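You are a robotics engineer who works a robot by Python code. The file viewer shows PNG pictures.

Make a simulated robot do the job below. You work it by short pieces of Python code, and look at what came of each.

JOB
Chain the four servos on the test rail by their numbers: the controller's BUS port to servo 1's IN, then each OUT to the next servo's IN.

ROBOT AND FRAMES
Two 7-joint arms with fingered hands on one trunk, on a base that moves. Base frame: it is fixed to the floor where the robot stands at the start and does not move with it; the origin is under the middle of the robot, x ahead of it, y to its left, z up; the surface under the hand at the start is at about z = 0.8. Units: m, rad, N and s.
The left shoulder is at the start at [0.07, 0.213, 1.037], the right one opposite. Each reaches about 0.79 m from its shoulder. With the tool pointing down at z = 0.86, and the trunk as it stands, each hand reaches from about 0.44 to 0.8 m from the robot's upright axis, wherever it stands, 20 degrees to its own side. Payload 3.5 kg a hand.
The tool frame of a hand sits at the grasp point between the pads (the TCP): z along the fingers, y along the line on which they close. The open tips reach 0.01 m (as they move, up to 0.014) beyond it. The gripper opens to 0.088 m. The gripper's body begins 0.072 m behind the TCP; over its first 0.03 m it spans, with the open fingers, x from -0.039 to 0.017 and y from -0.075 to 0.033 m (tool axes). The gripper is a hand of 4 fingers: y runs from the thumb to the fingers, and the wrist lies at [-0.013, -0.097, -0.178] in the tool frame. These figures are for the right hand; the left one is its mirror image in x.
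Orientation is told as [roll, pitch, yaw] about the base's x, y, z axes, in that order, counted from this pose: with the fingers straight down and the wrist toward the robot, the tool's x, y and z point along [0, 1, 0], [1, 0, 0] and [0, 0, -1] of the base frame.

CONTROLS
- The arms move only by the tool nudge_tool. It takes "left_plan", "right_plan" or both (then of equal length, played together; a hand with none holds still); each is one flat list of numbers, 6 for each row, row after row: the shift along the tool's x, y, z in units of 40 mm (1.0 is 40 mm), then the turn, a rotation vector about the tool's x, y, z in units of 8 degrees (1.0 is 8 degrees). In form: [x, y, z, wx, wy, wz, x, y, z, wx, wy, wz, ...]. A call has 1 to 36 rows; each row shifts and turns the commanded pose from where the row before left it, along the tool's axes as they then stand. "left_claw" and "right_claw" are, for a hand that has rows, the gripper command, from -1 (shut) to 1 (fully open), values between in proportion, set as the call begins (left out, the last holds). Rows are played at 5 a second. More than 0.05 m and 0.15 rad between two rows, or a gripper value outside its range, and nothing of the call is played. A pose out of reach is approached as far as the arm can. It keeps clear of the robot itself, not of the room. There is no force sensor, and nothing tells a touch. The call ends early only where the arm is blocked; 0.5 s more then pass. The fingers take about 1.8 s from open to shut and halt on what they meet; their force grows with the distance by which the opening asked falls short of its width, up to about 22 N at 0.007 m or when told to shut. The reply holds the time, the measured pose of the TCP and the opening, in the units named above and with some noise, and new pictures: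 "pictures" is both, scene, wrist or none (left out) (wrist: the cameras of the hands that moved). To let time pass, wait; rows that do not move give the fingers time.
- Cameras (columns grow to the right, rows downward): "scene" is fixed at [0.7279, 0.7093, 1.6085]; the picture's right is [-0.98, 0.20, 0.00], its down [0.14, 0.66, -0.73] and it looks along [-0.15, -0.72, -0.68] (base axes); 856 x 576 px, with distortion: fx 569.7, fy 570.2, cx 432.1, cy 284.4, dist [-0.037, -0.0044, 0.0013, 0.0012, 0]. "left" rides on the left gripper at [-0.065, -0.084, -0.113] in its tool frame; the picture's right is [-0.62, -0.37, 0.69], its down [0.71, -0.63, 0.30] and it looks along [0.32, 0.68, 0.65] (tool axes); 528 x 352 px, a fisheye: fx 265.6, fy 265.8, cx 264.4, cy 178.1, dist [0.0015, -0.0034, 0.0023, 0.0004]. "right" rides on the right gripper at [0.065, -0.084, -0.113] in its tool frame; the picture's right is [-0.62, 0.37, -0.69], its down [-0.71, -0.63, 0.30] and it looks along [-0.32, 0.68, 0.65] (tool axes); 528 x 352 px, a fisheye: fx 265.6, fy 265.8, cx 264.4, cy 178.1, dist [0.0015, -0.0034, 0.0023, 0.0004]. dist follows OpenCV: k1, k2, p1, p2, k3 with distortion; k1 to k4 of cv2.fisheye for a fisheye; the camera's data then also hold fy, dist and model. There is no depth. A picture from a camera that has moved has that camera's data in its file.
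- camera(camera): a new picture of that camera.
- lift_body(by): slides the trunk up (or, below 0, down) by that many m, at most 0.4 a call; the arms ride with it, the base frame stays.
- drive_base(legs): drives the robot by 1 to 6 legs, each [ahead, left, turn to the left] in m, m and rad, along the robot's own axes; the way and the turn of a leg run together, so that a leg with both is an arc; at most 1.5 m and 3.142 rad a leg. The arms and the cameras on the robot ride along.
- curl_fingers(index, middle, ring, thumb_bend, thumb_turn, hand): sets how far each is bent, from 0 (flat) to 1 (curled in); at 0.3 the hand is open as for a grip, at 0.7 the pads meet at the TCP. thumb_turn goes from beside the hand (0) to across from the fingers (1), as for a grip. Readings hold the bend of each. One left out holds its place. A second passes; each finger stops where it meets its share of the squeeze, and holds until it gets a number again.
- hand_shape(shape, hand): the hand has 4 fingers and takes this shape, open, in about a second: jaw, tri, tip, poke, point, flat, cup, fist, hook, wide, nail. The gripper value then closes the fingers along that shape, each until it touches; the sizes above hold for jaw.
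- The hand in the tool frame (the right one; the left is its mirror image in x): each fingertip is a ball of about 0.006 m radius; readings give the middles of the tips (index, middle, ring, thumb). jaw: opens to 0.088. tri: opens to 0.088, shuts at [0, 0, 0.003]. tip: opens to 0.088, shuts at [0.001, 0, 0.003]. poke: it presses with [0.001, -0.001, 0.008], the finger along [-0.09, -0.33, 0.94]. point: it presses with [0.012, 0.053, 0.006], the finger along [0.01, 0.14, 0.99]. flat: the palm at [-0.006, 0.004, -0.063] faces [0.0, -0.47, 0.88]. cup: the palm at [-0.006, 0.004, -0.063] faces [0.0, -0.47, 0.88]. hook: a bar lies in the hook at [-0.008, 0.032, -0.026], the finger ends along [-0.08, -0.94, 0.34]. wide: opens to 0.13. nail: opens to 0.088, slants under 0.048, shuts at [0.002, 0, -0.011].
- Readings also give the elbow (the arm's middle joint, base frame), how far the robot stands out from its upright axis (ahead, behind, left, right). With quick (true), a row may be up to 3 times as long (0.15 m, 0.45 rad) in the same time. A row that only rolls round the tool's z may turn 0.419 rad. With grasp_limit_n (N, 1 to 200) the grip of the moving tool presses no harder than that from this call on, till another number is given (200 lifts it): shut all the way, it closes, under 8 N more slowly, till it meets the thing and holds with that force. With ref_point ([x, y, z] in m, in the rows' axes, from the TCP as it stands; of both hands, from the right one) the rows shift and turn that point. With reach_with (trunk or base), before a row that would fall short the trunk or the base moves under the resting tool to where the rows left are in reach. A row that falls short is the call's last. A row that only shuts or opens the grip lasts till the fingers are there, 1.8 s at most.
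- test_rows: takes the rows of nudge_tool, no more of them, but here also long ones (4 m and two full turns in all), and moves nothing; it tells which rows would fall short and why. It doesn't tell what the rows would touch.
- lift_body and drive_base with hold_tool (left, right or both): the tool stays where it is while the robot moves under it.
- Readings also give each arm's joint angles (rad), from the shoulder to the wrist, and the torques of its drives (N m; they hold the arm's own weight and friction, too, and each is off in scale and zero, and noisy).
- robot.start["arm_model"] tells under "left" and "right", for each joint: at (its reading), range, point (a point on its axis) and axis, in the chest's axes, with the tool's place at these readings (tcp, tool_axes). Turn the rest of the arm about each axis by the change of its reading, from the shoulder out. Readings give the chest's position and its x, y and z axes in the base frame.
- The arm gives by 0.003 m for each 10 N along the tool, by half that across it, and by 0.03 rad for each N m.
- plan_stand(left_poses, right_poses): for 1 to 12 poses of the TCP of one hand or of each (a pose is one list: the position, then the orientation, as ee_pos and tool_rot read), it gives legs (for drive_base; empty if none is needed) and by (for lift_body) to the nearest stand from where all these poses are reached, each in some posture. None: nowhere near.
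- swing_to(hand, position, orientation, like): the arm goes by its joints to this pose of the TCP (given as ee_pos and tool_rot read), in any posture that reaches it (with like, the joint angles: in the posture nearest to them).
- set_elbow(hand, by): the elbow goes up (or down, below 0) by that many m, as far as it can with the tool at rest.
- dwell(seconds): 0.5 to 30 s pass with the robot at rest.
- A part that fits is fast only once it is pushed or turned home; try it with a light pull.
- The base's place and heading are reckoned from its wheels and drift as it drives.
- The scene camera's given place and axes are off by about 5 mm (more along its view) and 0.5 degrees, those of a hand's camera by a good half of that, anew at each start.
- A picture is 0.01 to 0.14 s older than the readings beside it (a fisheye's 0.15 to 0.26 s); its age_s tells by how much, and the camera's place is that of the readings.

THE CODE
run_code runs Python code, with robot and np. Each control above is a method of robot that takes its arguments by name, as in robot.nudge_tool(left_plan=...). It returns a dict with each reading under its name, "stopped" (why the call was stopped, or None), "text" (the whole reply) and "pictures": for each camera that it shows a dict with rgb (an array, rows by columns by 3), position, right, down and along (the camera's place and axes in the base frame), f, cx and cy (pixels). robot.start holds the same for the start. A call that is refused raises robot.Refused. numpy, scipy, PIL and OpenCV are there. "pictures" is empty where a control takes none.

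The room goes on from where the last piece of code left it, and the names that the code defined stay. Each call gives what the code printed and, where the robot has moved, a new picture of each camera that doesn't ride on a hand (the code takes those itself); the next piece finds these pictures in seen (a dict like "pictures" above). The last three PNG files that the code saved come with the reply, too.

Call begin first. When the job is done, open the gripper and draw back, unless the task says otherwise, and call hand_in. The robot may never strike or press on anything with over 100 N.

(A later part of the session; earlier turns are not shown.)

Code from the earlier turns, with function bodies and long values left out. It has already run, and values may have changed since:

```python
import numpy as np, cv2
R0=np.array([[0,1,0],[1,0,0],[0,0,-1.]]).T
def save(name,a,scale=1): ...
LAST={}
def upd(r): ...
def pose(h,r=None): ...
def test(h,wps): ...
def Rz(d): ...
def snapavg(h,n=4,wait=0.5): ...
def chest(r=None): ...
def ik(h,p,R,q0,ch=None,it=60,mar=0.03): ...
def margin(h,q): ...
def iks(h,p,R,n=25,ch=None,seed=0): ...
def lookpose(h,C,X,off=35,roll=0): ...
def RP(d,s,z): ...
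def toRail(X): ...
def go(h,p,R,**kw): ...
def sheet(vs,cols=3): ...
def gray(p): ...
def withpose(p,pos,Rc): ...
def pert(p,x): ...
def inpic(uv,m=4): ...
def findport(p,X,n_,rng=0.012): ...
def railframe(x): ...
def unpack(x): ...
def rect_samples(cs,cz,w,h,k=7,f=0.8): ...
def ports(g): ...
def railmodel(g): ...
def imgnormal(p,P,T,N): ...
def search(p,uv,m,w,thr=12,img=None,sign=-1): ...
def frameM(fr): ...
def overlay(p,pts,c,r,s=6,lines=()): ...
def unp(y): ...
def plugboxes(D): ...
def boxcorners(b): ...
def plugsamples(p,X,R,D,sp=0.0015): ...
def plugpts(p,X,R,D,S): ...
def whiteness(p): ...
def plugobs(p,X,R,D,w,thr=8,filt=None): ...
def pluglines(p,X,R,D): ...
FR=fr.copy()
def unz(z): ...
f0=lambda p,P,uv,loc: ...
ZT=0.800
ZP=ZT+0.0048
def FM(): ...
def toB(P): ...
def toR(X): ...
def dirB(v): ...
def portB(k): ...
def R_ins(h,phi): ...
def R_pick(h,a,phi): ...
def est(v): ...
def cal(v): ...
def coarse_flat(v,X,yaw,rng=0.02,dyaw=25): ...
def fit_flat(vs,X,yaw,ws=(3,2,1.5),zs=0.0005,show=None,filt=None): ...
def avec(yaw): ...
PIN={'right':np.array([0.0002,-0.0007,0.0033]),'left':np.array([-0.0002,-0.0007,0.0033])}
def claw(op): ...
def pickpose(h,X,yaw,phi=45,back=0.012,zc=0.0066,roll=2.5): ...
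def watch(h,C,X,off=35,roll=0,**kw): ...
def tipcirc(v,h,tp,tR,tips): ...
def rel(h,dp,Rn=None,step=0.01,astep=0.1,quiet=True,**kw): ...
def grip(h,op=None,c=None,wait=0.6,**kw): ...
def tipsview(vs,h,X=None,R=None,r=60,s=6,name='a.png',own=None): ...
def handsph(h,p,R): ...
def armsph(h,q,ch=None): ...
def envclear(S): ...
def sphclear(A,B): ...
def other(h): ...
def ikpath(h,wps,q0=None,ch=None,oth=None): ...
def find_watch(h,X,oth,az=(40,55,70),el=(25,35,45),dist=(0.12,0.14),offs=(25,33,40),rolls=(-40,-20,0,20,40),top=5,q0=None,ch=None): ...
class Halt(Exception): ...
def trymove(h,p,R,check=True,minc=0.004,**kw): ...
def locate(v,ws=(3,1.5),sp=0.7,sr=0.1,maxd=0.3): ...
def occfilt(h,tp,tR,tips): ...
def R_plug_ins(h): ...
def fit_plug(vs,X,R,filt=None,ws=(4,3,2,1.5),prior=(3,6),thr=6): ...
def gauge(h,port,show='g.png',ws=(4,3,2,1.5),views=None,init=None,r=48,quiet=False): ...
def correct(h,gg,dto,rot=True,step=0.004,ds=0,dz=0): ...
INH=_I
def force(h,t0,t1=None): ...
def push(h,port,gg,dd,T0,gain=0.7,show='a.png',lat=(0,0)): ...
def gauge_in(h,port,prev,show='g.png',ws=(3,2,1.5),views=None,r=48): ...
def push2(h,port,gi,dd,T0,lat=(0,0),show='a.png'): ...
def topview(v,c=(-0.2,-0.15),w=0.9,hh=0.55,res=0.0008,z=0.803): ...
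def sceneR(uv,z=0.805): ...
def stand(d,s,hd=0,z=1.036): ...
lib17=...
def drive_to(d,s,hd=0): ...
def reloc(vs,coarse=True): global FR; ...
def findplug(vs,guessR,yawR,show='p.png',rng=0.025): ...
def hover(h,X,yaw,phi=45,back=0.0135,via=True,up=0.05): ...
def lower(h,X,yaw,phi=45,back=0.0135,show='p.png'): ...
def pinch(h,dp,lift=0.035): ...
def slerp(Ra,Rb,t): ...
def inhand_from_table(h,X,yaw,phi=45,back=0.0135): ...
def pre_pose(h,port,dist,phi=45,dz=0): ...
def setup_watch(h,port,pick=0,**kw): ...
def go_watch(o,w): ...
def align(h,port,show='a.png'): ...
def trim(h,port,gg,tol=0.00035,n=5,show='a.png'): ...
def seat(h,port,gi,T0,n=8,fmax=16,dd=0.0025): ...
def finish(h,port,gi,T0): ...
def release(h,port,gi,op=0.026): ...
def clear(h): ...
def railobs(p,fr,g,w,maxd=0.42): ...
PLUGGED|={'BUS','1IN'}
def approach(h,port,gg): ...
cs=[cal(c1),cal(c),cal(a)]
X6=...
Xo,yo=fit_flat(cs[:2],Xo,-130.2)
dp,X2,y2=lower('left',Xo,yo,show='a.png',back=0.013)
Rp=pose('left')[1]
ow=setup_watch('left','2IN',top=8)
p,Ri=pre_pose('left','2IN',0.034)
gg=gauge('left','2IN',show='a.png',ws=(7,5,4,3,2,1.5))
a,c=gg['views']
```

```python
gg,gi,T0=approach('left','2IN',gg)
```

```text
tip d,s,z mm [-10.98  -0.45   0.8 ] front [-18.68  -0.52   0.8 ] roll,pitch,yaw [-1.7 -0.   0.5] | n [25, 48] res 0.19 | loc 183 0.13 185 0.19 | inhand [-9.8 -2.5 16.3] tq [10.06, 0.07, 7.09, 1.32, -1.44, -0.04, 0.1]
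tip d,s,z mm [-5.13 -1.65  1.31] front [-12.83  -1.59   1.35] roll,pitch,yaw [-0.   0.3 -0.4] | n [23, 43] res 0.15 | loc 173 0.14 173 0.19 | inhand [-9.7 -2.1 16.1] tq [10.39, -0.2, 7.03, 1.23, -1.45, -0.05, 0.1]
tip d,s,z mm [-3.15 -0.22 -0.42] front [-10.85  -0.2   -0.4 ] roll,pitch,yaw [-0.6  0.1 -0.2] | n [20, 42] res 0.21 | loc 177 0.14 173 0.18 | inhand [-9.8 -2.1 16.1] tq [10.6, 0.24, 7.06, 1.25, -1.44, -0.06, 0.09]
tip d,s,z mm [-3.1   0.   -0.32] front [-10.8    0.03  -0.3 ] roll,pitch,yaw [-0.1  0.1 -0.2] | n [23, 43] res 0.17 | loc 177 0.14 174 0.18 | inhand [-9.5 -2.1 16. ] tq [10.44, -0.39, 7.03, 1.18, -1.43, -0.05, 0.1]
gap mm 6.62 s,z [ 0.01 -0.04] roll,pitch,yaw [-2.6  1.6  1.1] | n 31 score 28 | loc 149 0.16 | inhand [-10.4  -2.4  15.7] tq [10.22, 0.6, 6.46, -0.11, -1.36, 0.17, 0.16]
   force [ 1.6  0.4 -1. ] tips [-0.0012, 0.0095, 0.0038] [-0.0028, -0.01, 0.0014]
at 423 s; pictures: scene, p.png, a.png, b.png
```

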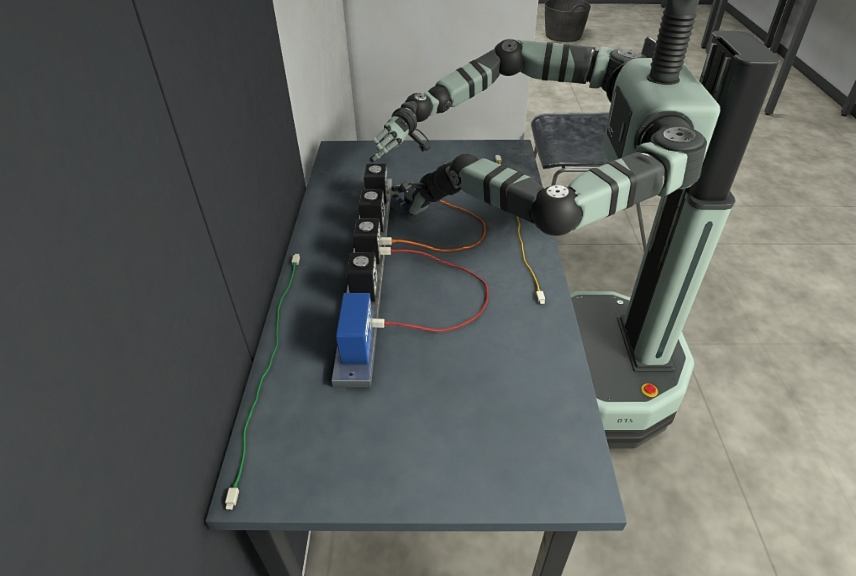

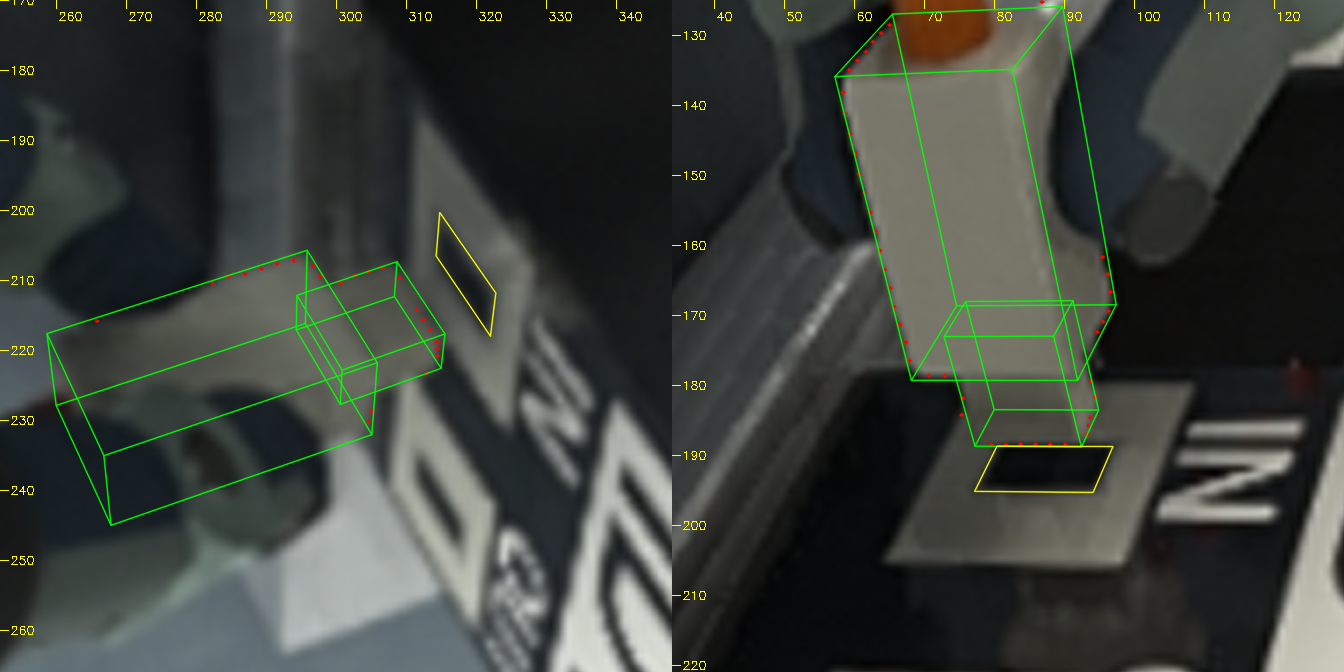

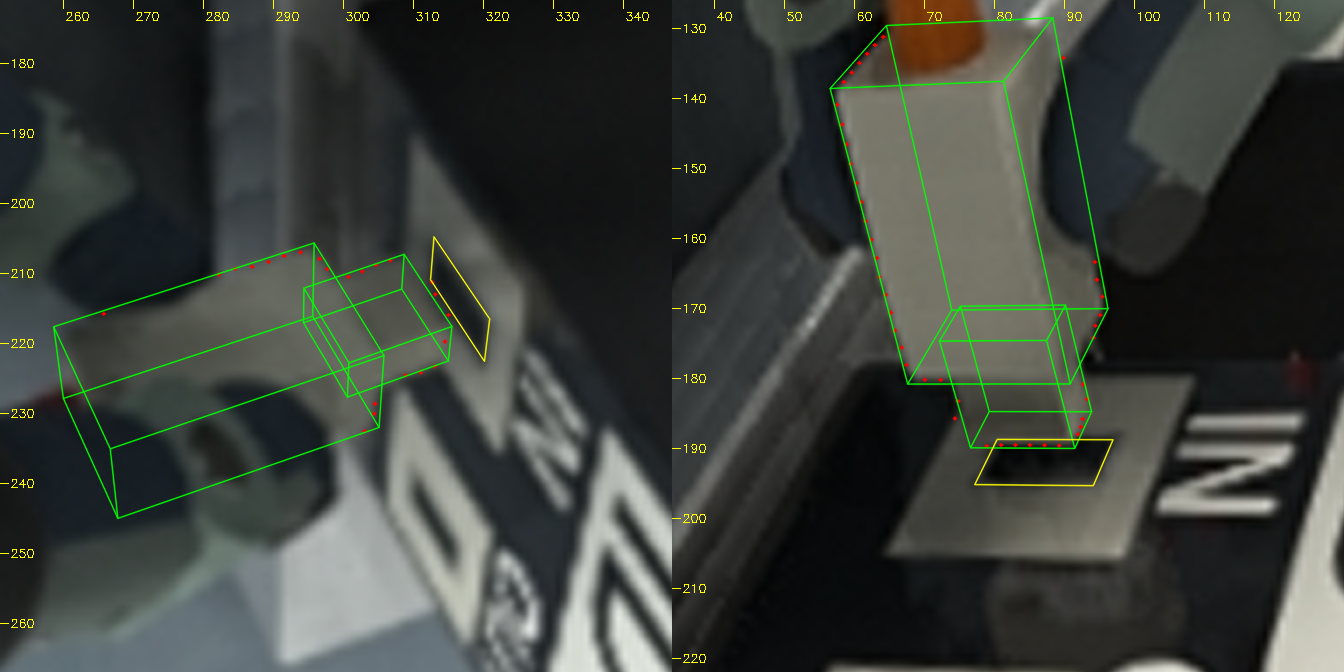

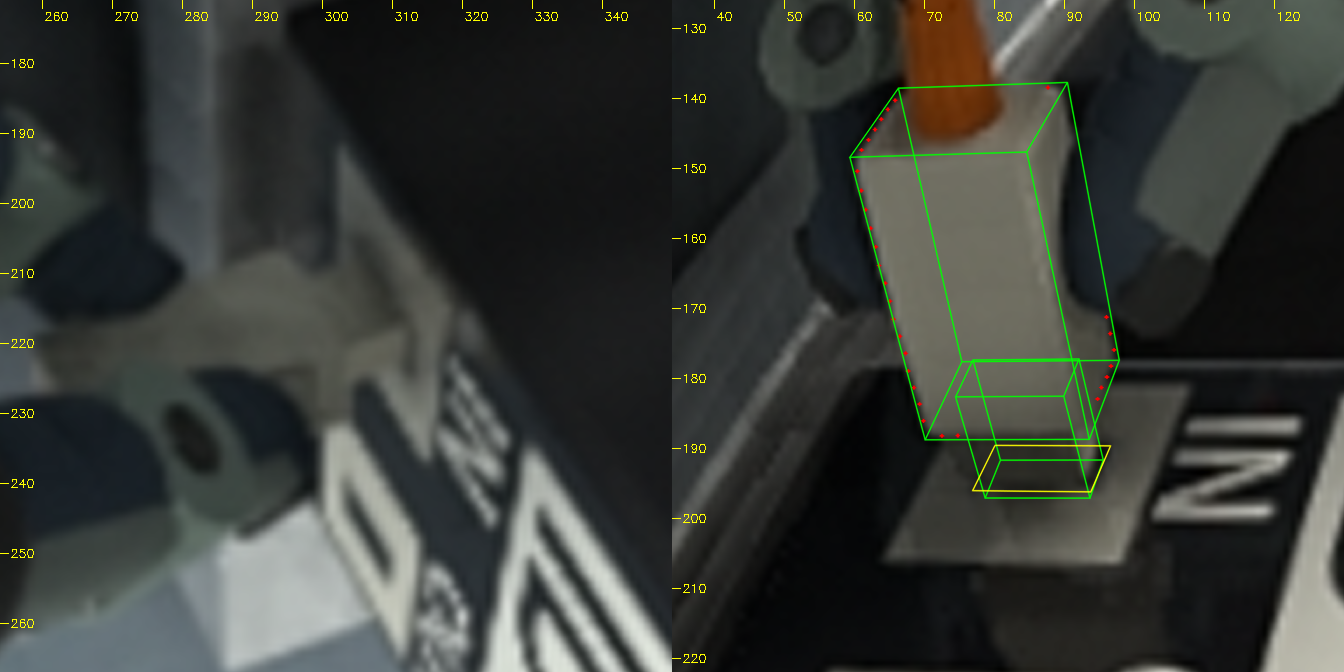

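```python
gi=seat('left','2IN',gi,T0)
if gi['gap']<0.0009: gi=finish('left','2IN',gi,T0)
```

```text
gap mm 6.73 s,z [ 0.03 -0.02] roll,pitch,yaw [-1.3  1.3  0.2] | n 32 score 31 | loc 150 0.18 | inhand [-9.6 -2.  15.5] tq [10.56, 0.72, 6.8, -1.0, -1.59, 0.59, 0.26]
   force [ 4.9  0.1 -1.6] tips [-0.0012, 0.0095, 0.0038] [-0.0022, -0.0116, 0.0013]
gap mm 6.42 s,z [0.06 0.07] roll,pitch,yaw [ 0.7 -4.4  2. ] | n 28 score 24 | loc 158 0.21 | inhand [-5.6 -3.2 14.5] tq [11.24, -0.02, 7.67, -0.46, -2.33, 0.5, 0.19]
   force [ 6.4 -2.1 -0.3] tips [-0.0012, 0.0095, 0.0038] [0.0013, -0.0117, 0.0023]
gap mm 4.97 s,z [0.06 0.08] roll,pitch,yaw [ 0.7 -3.7  1.6] | n 29 score 27 | loc 151 0.22 | inhand [-6.6 -2.5 14.9] tq [11.83, 0.29, 8.02, -1.55, -2.79, 0.82, 0.26]
   force [ 9.8 -2.8 -0.5] tips [-0.0012, 0.0095, 0.0038] [-0.0002, -0.0113, 0.0024]
gap mm 1.44 s,z [0.1  0.13] roll,pitch,yaw [ 0.1 -0.4 -1.9] | n 33 score 28 | loc 139 0.16 | inhand [-7.1 -1.9 15.4] tq [12.06, 0.43, 8.08, -1.26, -2.66, 0.78, 0.26]
   force [ 8.3 -1.8  0.2] tips [-0.0012, 0.0095, 0.0038] [-0.0013, -0.011, 0.0018]
gap mm 0.00 s,z [0.11 0.17] roll,pitch,yaw [-2.5  1.3 -1.9] | n 26 score 23 | loc 130 0.18 | inhand [-8.3 -1.2 15. ] tq [12.05, 1.41, 8.12, -2.36, -2.97, 1.15, 0.34]
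   force [11.2 -1.8 -0. ] tips [-0.0012, 0.0095, 0.0038] [-0.0017, -0.0109, 0.0024]
gap mm -0.37 s,z [0.07 0.11] roll,pitch,yaw [-1.7  0.5 -1.5] | n 25 score 23 | loc 130 0.18 | inhand [-9.1 -1.9 14.2] tq [12.49, 1.89, 8.41, -3.64, -3.38, 1.53, 0.39]
   force [14.6 -2.3 -0.2] tips [-0.0012, 0.0095, 0.0038] [-0.0013, -0.0108, 0.0019]
gap mm -0.14 s,z [0.08 0.13] roll,pitch,yaw [-2.6  0.9 -1.2] | n 26 score 25 | loc 132 0.18 | inhand [-9.1 -0.9 15. ] tq [11.88, 1.21, 7.83, -1.28, -2.45, 0.77, 0.26]
   force [ 6.7 -0.4  0.7] tips [-0.0012, 0.0095, 0.0038] [-0.0017, -0.0108, 0.003]
gap mm 0.13 s,z [0.12 0.22] roll,pitch,yaw [-3.3  2.8 -1.3] | n 26 score 22 | loc 135 0.21 | inhand [-9.8 -2.  15.9] tq [11.96, 1.32, 8.03, 1.13, -1.75, 0.04, 0.12]
   force [-2.8  3.   4. ] tips [-0.0012, 0.0095, 0.0038] [-0.003, -0.0108, 0.0023]
gap mm 0.11 s,z [0.13 0.23] roll,pitch,yaw [-3.2  2.5 -2. ] | n 28 score 25 | loc 133 0.18 | inhand [-8.6 -0.5 15.8] tq [11.75, 0.83, 7.92, -0.37, -2.32, 0.49, 0.19]
   force [ 4.4 -0.3  1.4] tips [-0.0012, 0.0095, 0.0038] [-0.002, -0.011, 0.0015]
at 437 s; pictures: scene, a.png, b.png
```

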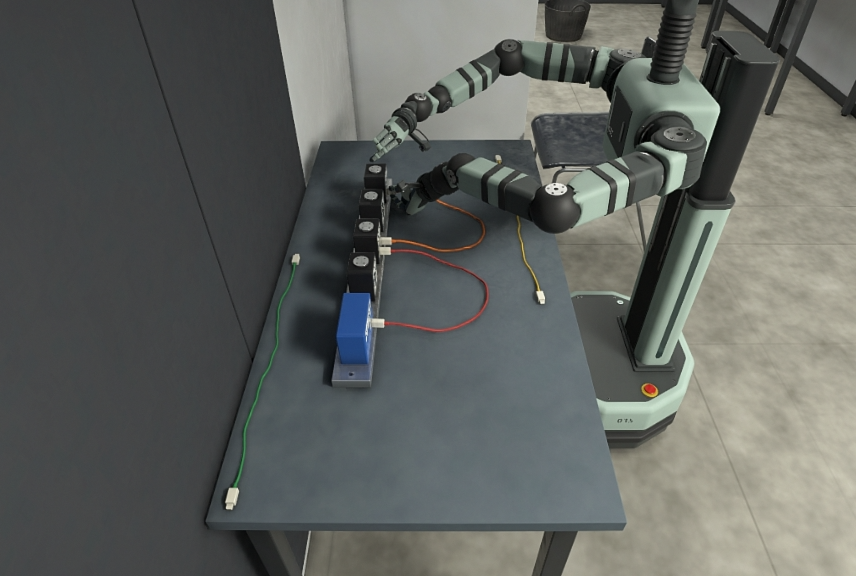

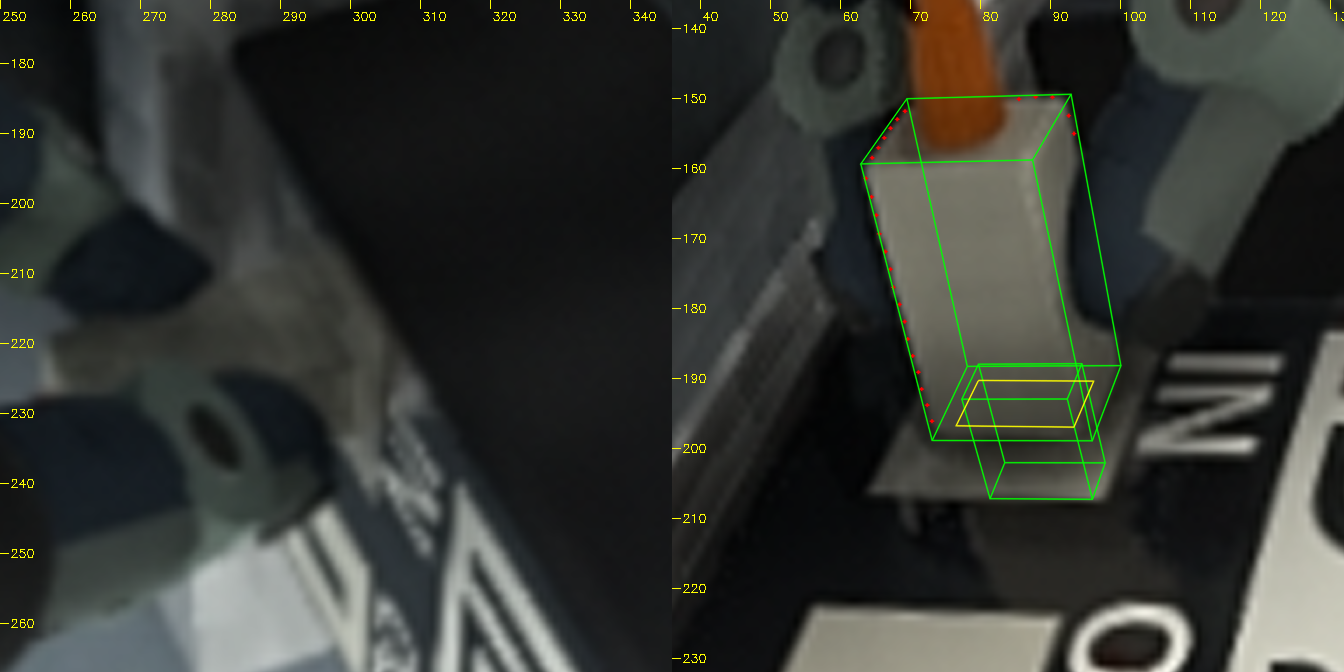

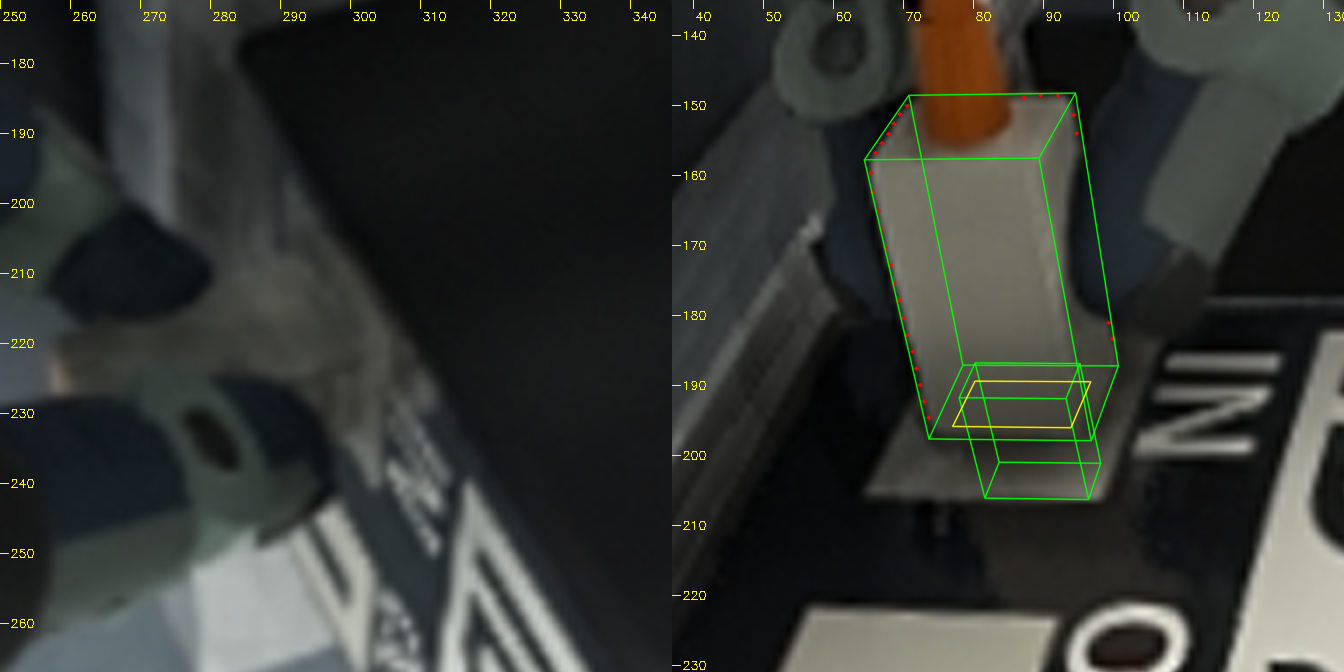

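```python
gi=release('left','2IN',gi); PLUGGED.add('2IN')
clear('left')
trymove('left',toB([-0.2,-0.15,1.03]),Rz(-30)@R0)
trymove('right',toB([-0.2,-0.52,1.03]),Rz(10)@R0)
a=snapavg('right');c=snapavg('left')
save('c.png',np.hstack([c['rgb'],a['rgb']]),1.7)
```

```text
gap mm 1.30 s,z [0.12 0.23] roll,pitch,yaw [ 0.1  2.  -1.4] | n 38 score 31 | loc 164 0.19 | inhand [ 4.6 27.  43.2] tq [10.16, -0.83, 6.95, 1.01, -1.44, -0.05, 0.1]
left at [ 0.4527 -0.2368  1.0278] err mm [-1.6  0.9 -2.2] deg [ 0.1 -0.1 -0.4] open 0.0281 t 449.9
right at [ 0.3783 -0.597   1.0275] err mm [ 1.2  2.6 -2.5] deg [ 0.   0.1 -0.1] open 0.0055 t 453.6
at 455 s; pictures: scene, a.png, b.png, c.png
```

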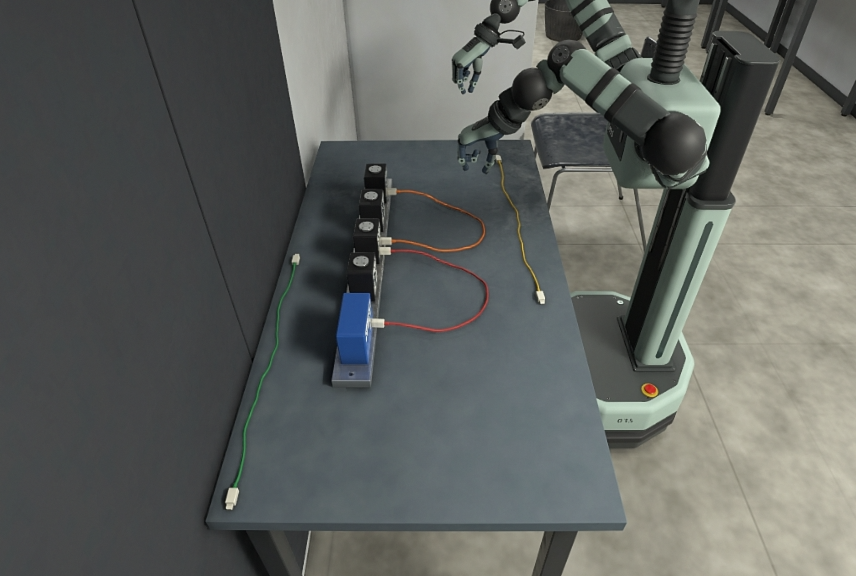

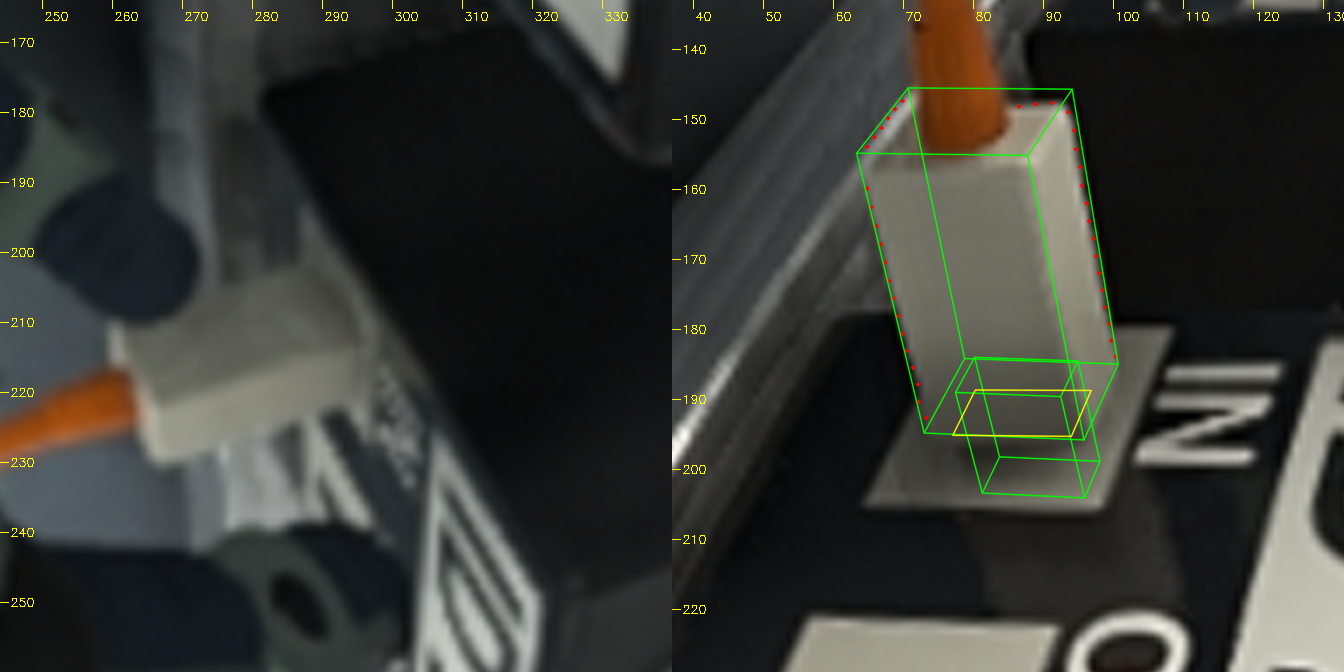

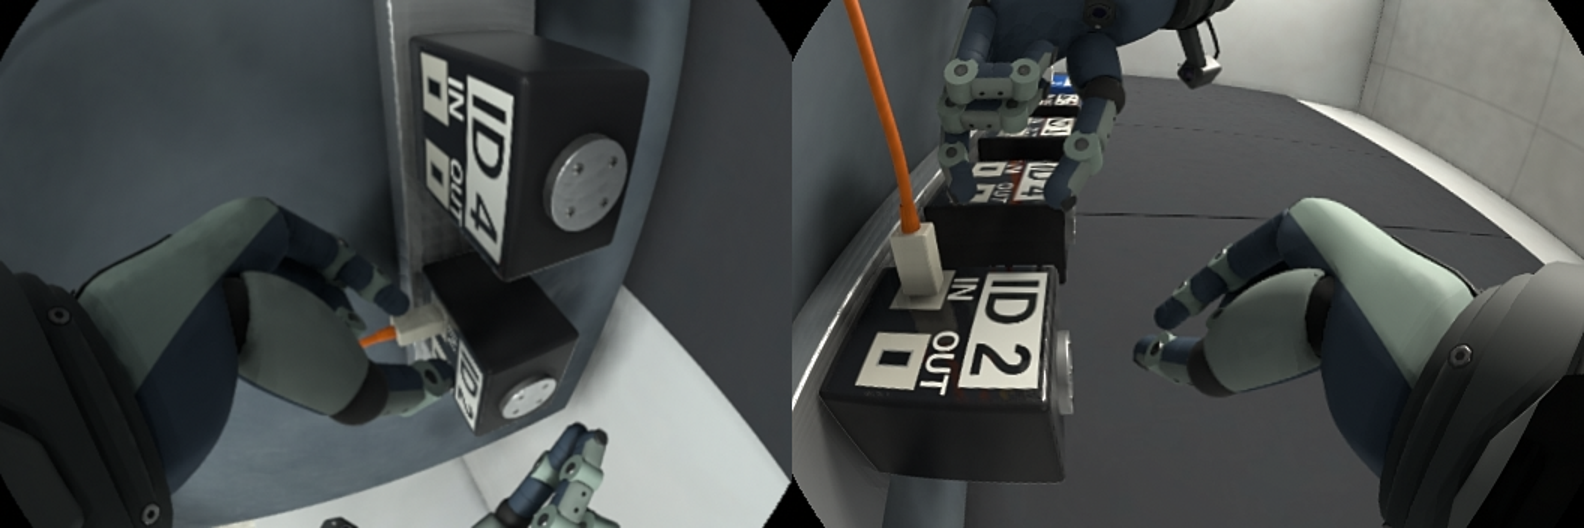

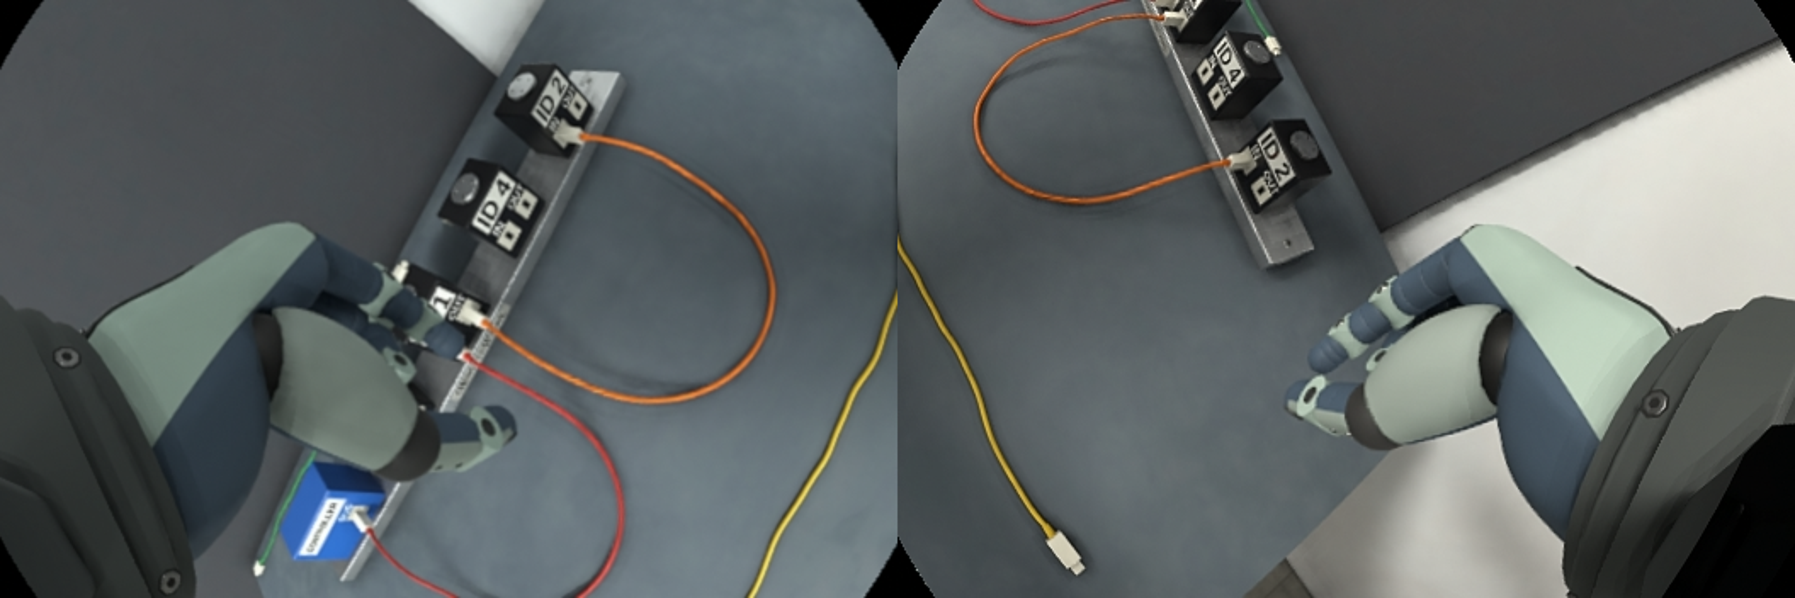

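```python
Xy,yy=findplug([a],(-0.285,-0.585),-88,show='a.png')
p,R=pickpose('left',Xy,yy,roll=1)
Xd=toB([-0.14,-0.48,ZP]); 
for ydR in (0,15,30):
    yd=FR[3]+ydR
    pd,Rd=pickpose('left',Xd,yd,roll=1)
    print(ydR,'left',ikpath('left',[(p+[0,0,.1],R),(p,R),(pd+[0,0,0.02],Rd),(pd,Rd)],oth=np.array([[0,0,3,0.1]])))
    pr,Rr=pickpose('right',Xd,yd,roll=1)
    print('right',ikpath('right',[(pr+[0,0,.1],Rr),(pr,Rr),(portB('2OUT')+dirB([-0.06,0,0.03]),R_ins('right',45))],oth=np.array([[0,0,3,0.1]])),ik('right',pr,Rr,LAST['right_joint angles']))
```

```text
match 0.87
plug [ 0.2723 -0.6395  0.8046] rail [-0.2942 -0.5809  0.8046] yaw -97.7 rel -85.7 n 59 res px 0.22
0 left (array([ 1.9315, -0.3714,  1.0538,  1.3912,  1.4361,  0.1487,  1.88  ]), np.float64(0.08300005670613603), np.float64(0.02999999999999997), np.float64(-0.007179987192049028), np.float64(1.6427453185973342))
right (array([1.8664, 0.486 , 1.0397, 1.7122, 0.3073, 0.1914, 1.9886]), np.float64(0.0004093815273893502), np.float64(0.02999999999999997), np.float64(-0.007158235192807658), np.float64(1.7099984197020617)) (array([ 2.0443, -0.3714,  0.7159,  1.7019,  1.4361,  0.0217,  2.1801]), np.float64(0.00040938152738937165))
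15 left (array([ 1.9528, -0.3714,  1.0512,  1.3448,  1.4361, -0.0171,  2.03  ]), np.float64(0.11074239083688742), np.float64(0.02999999999999997), np.float64(-0.007179987192049028), np.float64(1.6427453185973342))
right (array([1.8245, 0.5063, 1.1065, 1.7095, 0.3529, 0.2   , 1.9538]), np.float64(2.7525204203407342e-05), np.float64(0.03012496222496064), np.float64(-0.00719660257735287), np.float64(1.7300596699265973)) (array([ 2.0686, -0.2427,  0.731 ,  1.9177,  1.3876,  0.3125,  2.1198]), np.float64(1.7375459998727666e-05))
30 left (array([ 1.9841, -0.3714,  1.0827,  1.4582,  1.4361, -0.0544,  2.3935]), np.float64(0.14162927298494882), np.float64(0.02999999999999997), np.float64(-0.007179987192049028), np.float64(1.6427453185973342))
right (array([1.7173, 0.5444, 1.2726, 1.7019, 0.4602, 0.2255, 1.8712]), np.float64(3.6088846922315865e-05), np.float64(0.0333973288781817), np.float64(-0.0071975785613132975), np.float64(1.7333394460845561)) (array([1.994 , 0.018 , 0.8237, 2.0526, 1.4253, 0.6693, 1.8804]), np.float64(4.222363639191813e-05))
at 455 s; pictures: a.png
```

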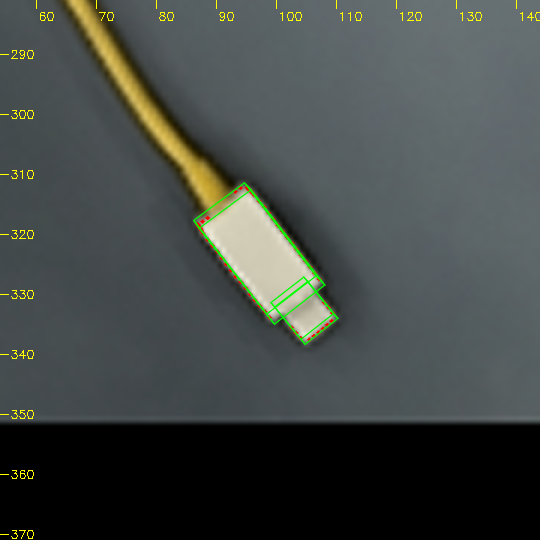

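```python
def pickpose_rev(h,X,yaw,lean=0,back=0.012,zc=0.0066):
    """pinch with the nose toward the middle-finger side; lean>0 leans the hand back over the cable"""
    a=avec(yaw); R=R_pick(h,-a,-lean); P=X-back*a; P[2]=ZT+zc
    return P-R@PIN[h],R
qn=[1.95,0.3,0.6,1.7,0,0,0]
def bestq(h,p,R,ch):
    o=[x for x in iks(h,p,R,10,ch) if x[2][2]>1.0]
    return (round(float(o[0][0]),2),o[0][1].round(1).tolist()) if o else None
for st in [(-0.75,-0.39),(-0.75,-0.25),(-0.72,-0.15)]:
    ch=stand(*st); print(st)
    print('  pick',bestq('right',*pickpose_rev('right',Xy,yy),ch))
    for ydR in (10,35):
        yd=FR[3]+ydR
        print('  ',ydR,'put',bestq('right',*pickpose_rev('right',Xd,yd),ch),'repick',bestq('right',*pickpose('right',Xd,yd),ch))
    print('  ins',bestq('right',portB('2OUT')-dirB([.014,0,0]),R_ins('right',45),ch))
```

```text
(-0.75, -0.39)
  pick (0.25, [2.0, 0.8, 1.1, 2.3, 1.1, 0.5, -0.3])
   10 put (0.6, [1.8, 0.2, 0.7, 0.8, 0.3, -1.2, -2.0]) repick (0.05, [1.9, -0.2, 0.8, 1.4, 1.4, 0.3, 1.8])
   35 put None repick (0.4, [2.1, -0.0, 0.6, 1.8, 1.0, 0.6, 1.5])
  ins (0.62, [1.5, 0.2, 1.5, 0.8, 0.6, -0.1, 1.4])
(-0.75, -0.25)
  pick (0.36, [2.0, 1.4, 1.1, 2.1, 1.0, 0.3, -0.9])
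   10 put (0.61, [1.8, 0.4, 0.6, 0.6, 0.4, -1.4, -2.2]) repick (0.24, [2.1, -0.2, 0.2, 1.8, 0.9, 0.3, 1.9])
   35 put None repick (0.61, [1.8, 0.8, 1.0, 1.9, 0.8, 0.9, 0.6])
  ins (0.91, [1.5, 0.5, 1.5, 0.9, 0.5, -0.3, 1.4])
(-0.72, -0.15)
  pick (0.48, [2.4, 0.3, -0.9, 2.0, -0.9, 0.1, -0.7])
   10 put (0.49, [1.8, 0.5, 0.5, 0.6, 0.5, -1.5, -2.5]) repick (0.23, [2.2, -0.2, -0.1, 2.0, 0.5, 0.5, 1.9])
   35 put None repick (0.55, [1.3, 1.3, 1.6, 2.0, 0.6, 0.8, -0.1])
  ins (1.08, [1.7, 0.7, 0.9, 1.1, 0.1, -0.5, 1.7])
at 455 s; pictures: none, as the robot has not moved
```

```python
none=np.array([[0,0,3,0.1]])
for st in [(-0.72,-0.2),(-0.70,-0.22)]:
  ch=stand(*st)
  for Xd_ in [(-0.19,-0.49),(-0.17,-0.47)]:
    for ydR in (20,30):
        Xd=toB([*Xd_,ZP]); yd=FR[3]+ydR
        p1,R1=pickpose_rev('right',Xy,yy); p2,R2=pickpose_rev('right',Xd,yd); p3,R3=pickpose('right',Xd,yd)
        q0,_=ik('right',p1+[0,0,.1],R1,[2.4,0.4,-0.6,2.0,-0.7,0,-0.5],ch)
        r1=ikpath('right',[(p1,R1),(p2+[0,0,.02],R2),(p2,R2),(p2+[0,0,0.08],R2)],q0,ch,none)
        r2=ikpath('right',[(p3+[0,0,.1],R3),(p3,R3),(portB('2OUT')+dirB([-0.06,0,0.03]),R_ins('right',45))],r1[0],ch,none)
        print(st,Xd_,ydR,r1[0].round(1),round(r1[1],4),round(r1[2],2),'|',round(r2[1],4),round(r2[2],2))
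```

```text
(-0.72, -0.2) (-0.19, -0.49) 20 [ 2.   0.6  0.2  0.9 -1.1 -1.5 -1.2] 0.0001 0.28 | 0.1932 0.03
(-0.72, -0.2) (-0.19, -0.49) 30 [ 2.   0.6  0.4  0.8 -1.  -1.7 -1.3] 0.0001 0.28 | 0.2094 0.03
(-0.72, -0.2) (-0.17, -0.47) 20 [ 1.9  0.5  0.3  0.8 -1.  -1.6 -1.2] 0.0002 0.28 | 0.1767 0.03
(-0.72, -0.2) (-0.17, -0.47) 30 [ 1.9  0.5  0.5  0.7 -0.9 -1.8 -1.4] 0.0002 0.25 | 0.1929 0.03
(-0.7, -0.22) (-0.19, -0.49) 20 [ 2.2  0.5 -0.1  1.1 -1.2 -1.3 -1.2] 0.0002 0.21 | 0.2041 0.03
(-0.7, -0.22) (-0.19, -0.49) 30 [ 2.1  0.5  0.1  1.  -1.1 -1.5 -1.3] 0.0002 0.21 | 0.2252 0.03
(-0.7, -0.22) (-0.17, -0.47) 20 [ 2.1  0.5  0.1  1.  -1.1 -1.3 -1.1] 0.0001 0.21 | 0.1875 0.03
(-0.7, -0.22) (-0.17, -0.47) 30 [ 2.   0.5  0.3  0.9 -1.1 -1.6 -1.3] 0.0001 0.21 | 0.2073 0.03
at 455 s; pictures: none, as the robot has not moved
```

```python
drive_to(-0.71,-0.21)
a=snapavg('right');c=snapavg('left')
reloc([a,c])
trymove('left',toB([-0.25,0.15,1.06]),Rz(-30)@R0)
Xy=toB([-0.2942,-0.5809,ZP]); yy=FR[3]-85.7
p1,R1=pickpose_rev('right',Xy,yy)
trymove('right',p1+dirB([0.04,0,0.15]),R1,right_claw=claw(0.024))
a=snapavg('right'); Xy,yy=findplug([a],toR(Xy),-85.7,show='a.png')
p1,R1=pickpose_rev('right',Xy,yy)
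print(test('right',[(p1+[0,0,0.04],R1),(p1,R1)]),LAST['right_joint angles'])
save('b.png',a['rgb'],2)
```

```text
stopped None robot [-0.7053 -0.2047  0.    ] -0.6273514061088417
coarse 5 1.03
rail [  0.6819  -0.13     0.8459 -12.9712] change [ 0.75  2.71  0.   -0.94] [2, 12] res 0.05 [[0.0, 0.0, -0.0], [0.0, 0.1, 0.0]]
left at [0.4725 0.0724 1.0587] err mm [ 0.5  0.1 -1.3] deg [0.  0.1 0.1] open 0.0281 t 459.1
right at [ 0.3061 -0.6295  0.9571] err mm [-0.2 -2.  -2.8] deg [-0.2  0.3  0.1] open 0.0228 t 461.2
match 0.86
plug [ 0.2743 -0.6379  0.8045] rail [-0.2832 -0.5864  0.8045] yaw -96.4 rel -83.4 n 61 res px 0.31
every row is in reach
right fingertips at the last pose, as now bent (base frame): [[0.295, -0.626, 0.81], [0.273, -0.631, 0.852], [0.268, -0.644, 0.859], [0.258, -0.622, 0.81]] [2.747, 1.288, 0.852, 2.058, 1.302, -0.059, -0.904]
at 462 s; pictures: scene, a.png, b.png
```

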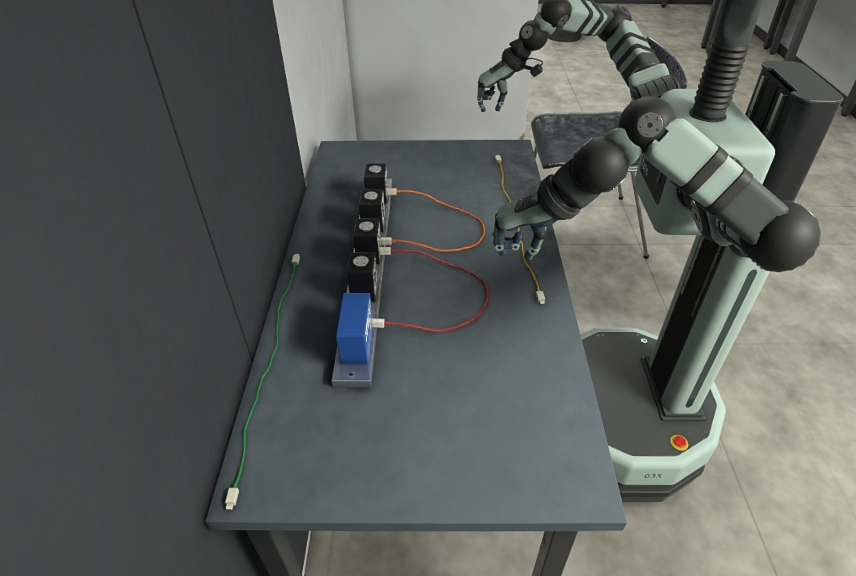

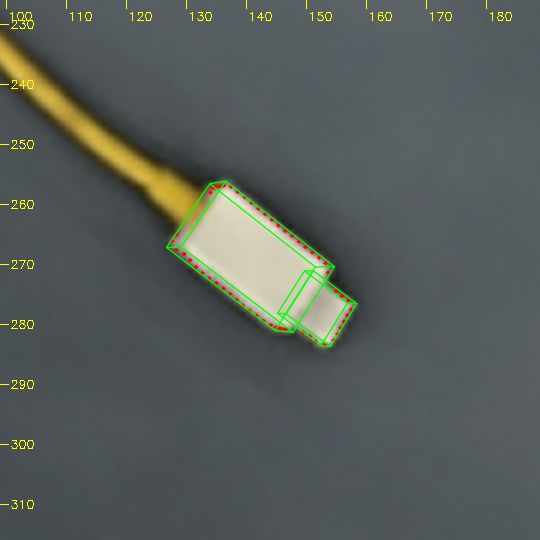

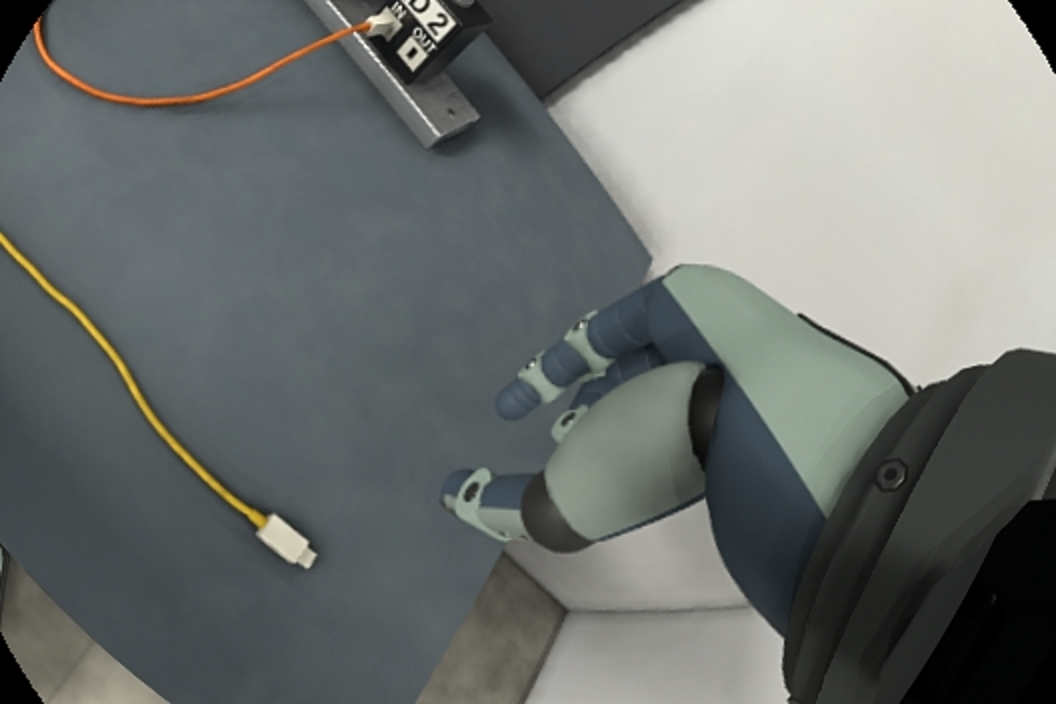

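```python
FR=np.array([0.6818,-0.1318,0.8459,-12.0])
lib17=lib17.replace("(x_-FR[[0,1,3]])/[.02,.02,2]","(x_-FR[[0,1,3]])/[.004,.004,0.2]").replace("return np.r_[r/(1+r**2)**.4,y[3:]/","return np.r_[r/(1+r**2)**.4,(y[:3]-FR[[0,1,3]])/[.005,.005,.15],y[3:]/").replace("OB=[railobs(pert(c,y[3+6*i:9+6*i]),full(y),G,w)","OB=[railobs(pert(c,y[3+6*i:9+6*i]),full(y),G,w,0.5)")
open('lib17.py','w').write(lib17);exec(lib17)
trymove('right',p1+[0,0,0.05],R1)
a=snapavg('right',3); Xy,yy=fit_flat([cal(a)],Xy,yy,zs=0.0002)
p1,R1=pickpose_rev('right',Xy,yy,zc=0.0062)
rel('right',p1+[0,0,0.012]-est(a)[0],R1)
a=snapavg('right',3); tp,tR=est(a)
Xy,yy=fit_flat([cal(a)],Xy,yy,zs=0.0002,show='a.png',filt=occfilt('right',tp,tR,a['tips']))
p1,R1=pickpose_rev('right',Xy,yy,zc=0.0062); print(p1-tp)
a=pinch('right',p1-tp,lift=0.02)
```

```text
right at [ 0.2732 -0.6239  0.8651] err mm [-3.1  2.4  5.2] deg [-0.1 -0.5 -0.1] open 0.0228 t 463.0
plug [ 0.2739 -0.6375  0.8047] rail [-0.2939 -0.5794  0.8047] yaw -97.3 rel -85.3 n 58 res px 0.18
plug [ 0.2728 -0.6379  0.8047] rail [-0.2948 -0.5801  0.8047] yaw -97.7 rel -85.7 n 32 res px 0.24
[-0.0039  0.0001 -0.0089]
down [-0.2946 -0.5672  0.8091] force [ 0.   0.  -1.4]
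open 0.0077 [0.0008, 0.0095, 0.0033] [0.0002, -0.01, 0.0028]
open 0.0075 [0.0008, 0.0095, 0.0033] [0.0002, -0.01, 0.0028]
at 472 s; pictures: scene, a.png, q.png
```

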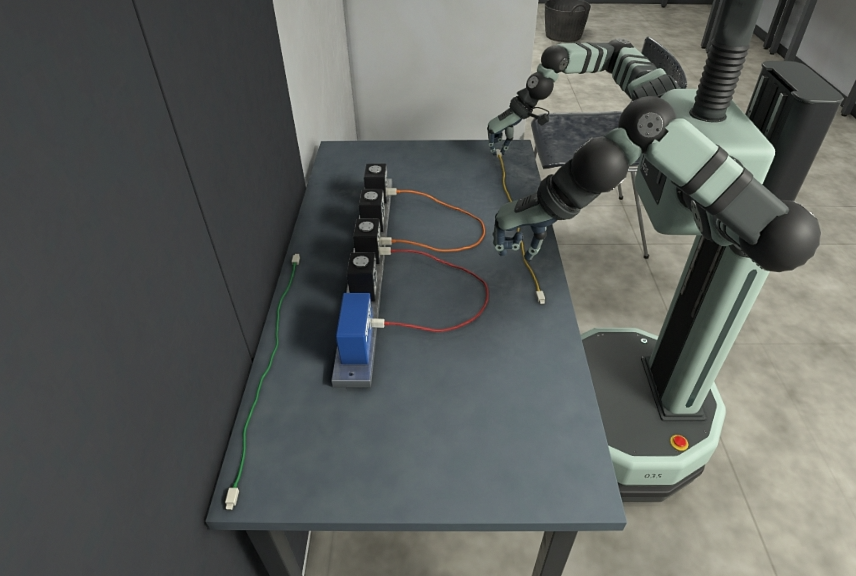

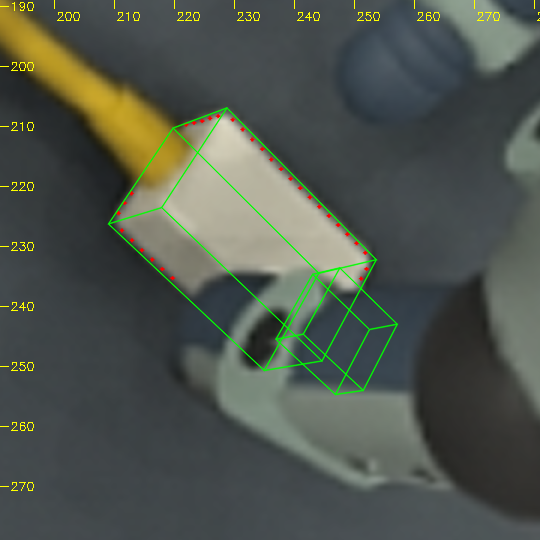

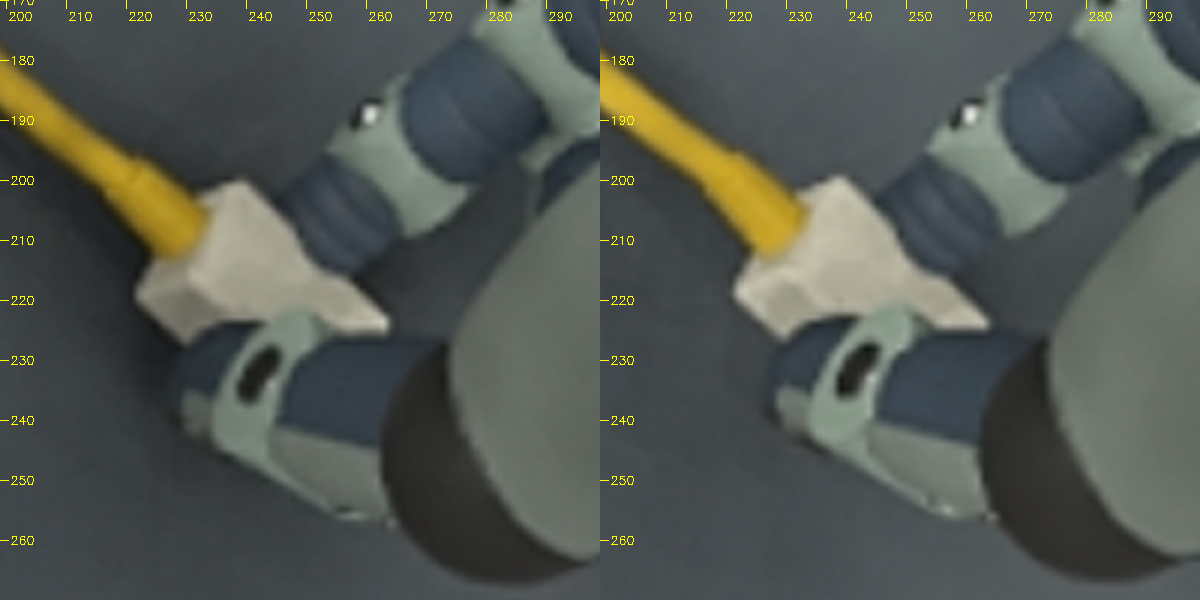

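```python
for (d_,s_,y_) in [(-0.255,-0.595,-50),(-0.205,-0.57,-8),(-0.165,-0.52,28)]:
    p2,R2=pickpose_rev('right',toB([d_,s_,ZP]),FR[3]+y_)
    trymove('right',p2+[0,0,0.016],R2,step=0.01,astep=0.07,minc=0.0)
a=snapavg('right',3); t0=LAST['right_joint torques']
rel('right',p2+[0,0,0.0003]-est(a)[0],step=0.004); upd(robot.dwell(seconds=0.5)); print(toR(pose('right')[0]),force('right',t0))
grip('right',0.026)
rel('right',[0,0,0.05],step=0.012)
a=snapavg('right');save('a.png',a['rgb'],2); print(LAST['right_joint angles'])
Xy,yy=findplug([a],(-0.165,-0.52),25,show='b.png')
```

```text
right at [ 0.3045 -0.653   0.8295] err mm [ 0.8 -3.   3.6] deg [-0.1 -0.4  0.2] open 0.0075 t 474.2
right at [ 0.3512 -0.6414  0.8241] err mm [-0.7  0.6 -1.8] deg [ 0.2  0.5 -0.2] open 0.0075 t 476.8
right at [ 0.4013 -0.6046  0.8255] err mm [ 0.5  4.1 -0.4] deg [-0.   0.2 -0.1] open 0.0075 t 479.3
[-0.1758 -0.5268  0.8106] [ 0.  0. -0.]
[2.047, 0.471, 0.309, 0.895, 0.33, -1.588, -2.566]
match 0.83
plug [ 0.416  -0.6178  0.8042] rail [-0.1589 -0.5306  0.8042] yaw -15.3 rel -3.3 n 59 res px 0.24
at 486 s; pictures: scene, a.png, b.png
```

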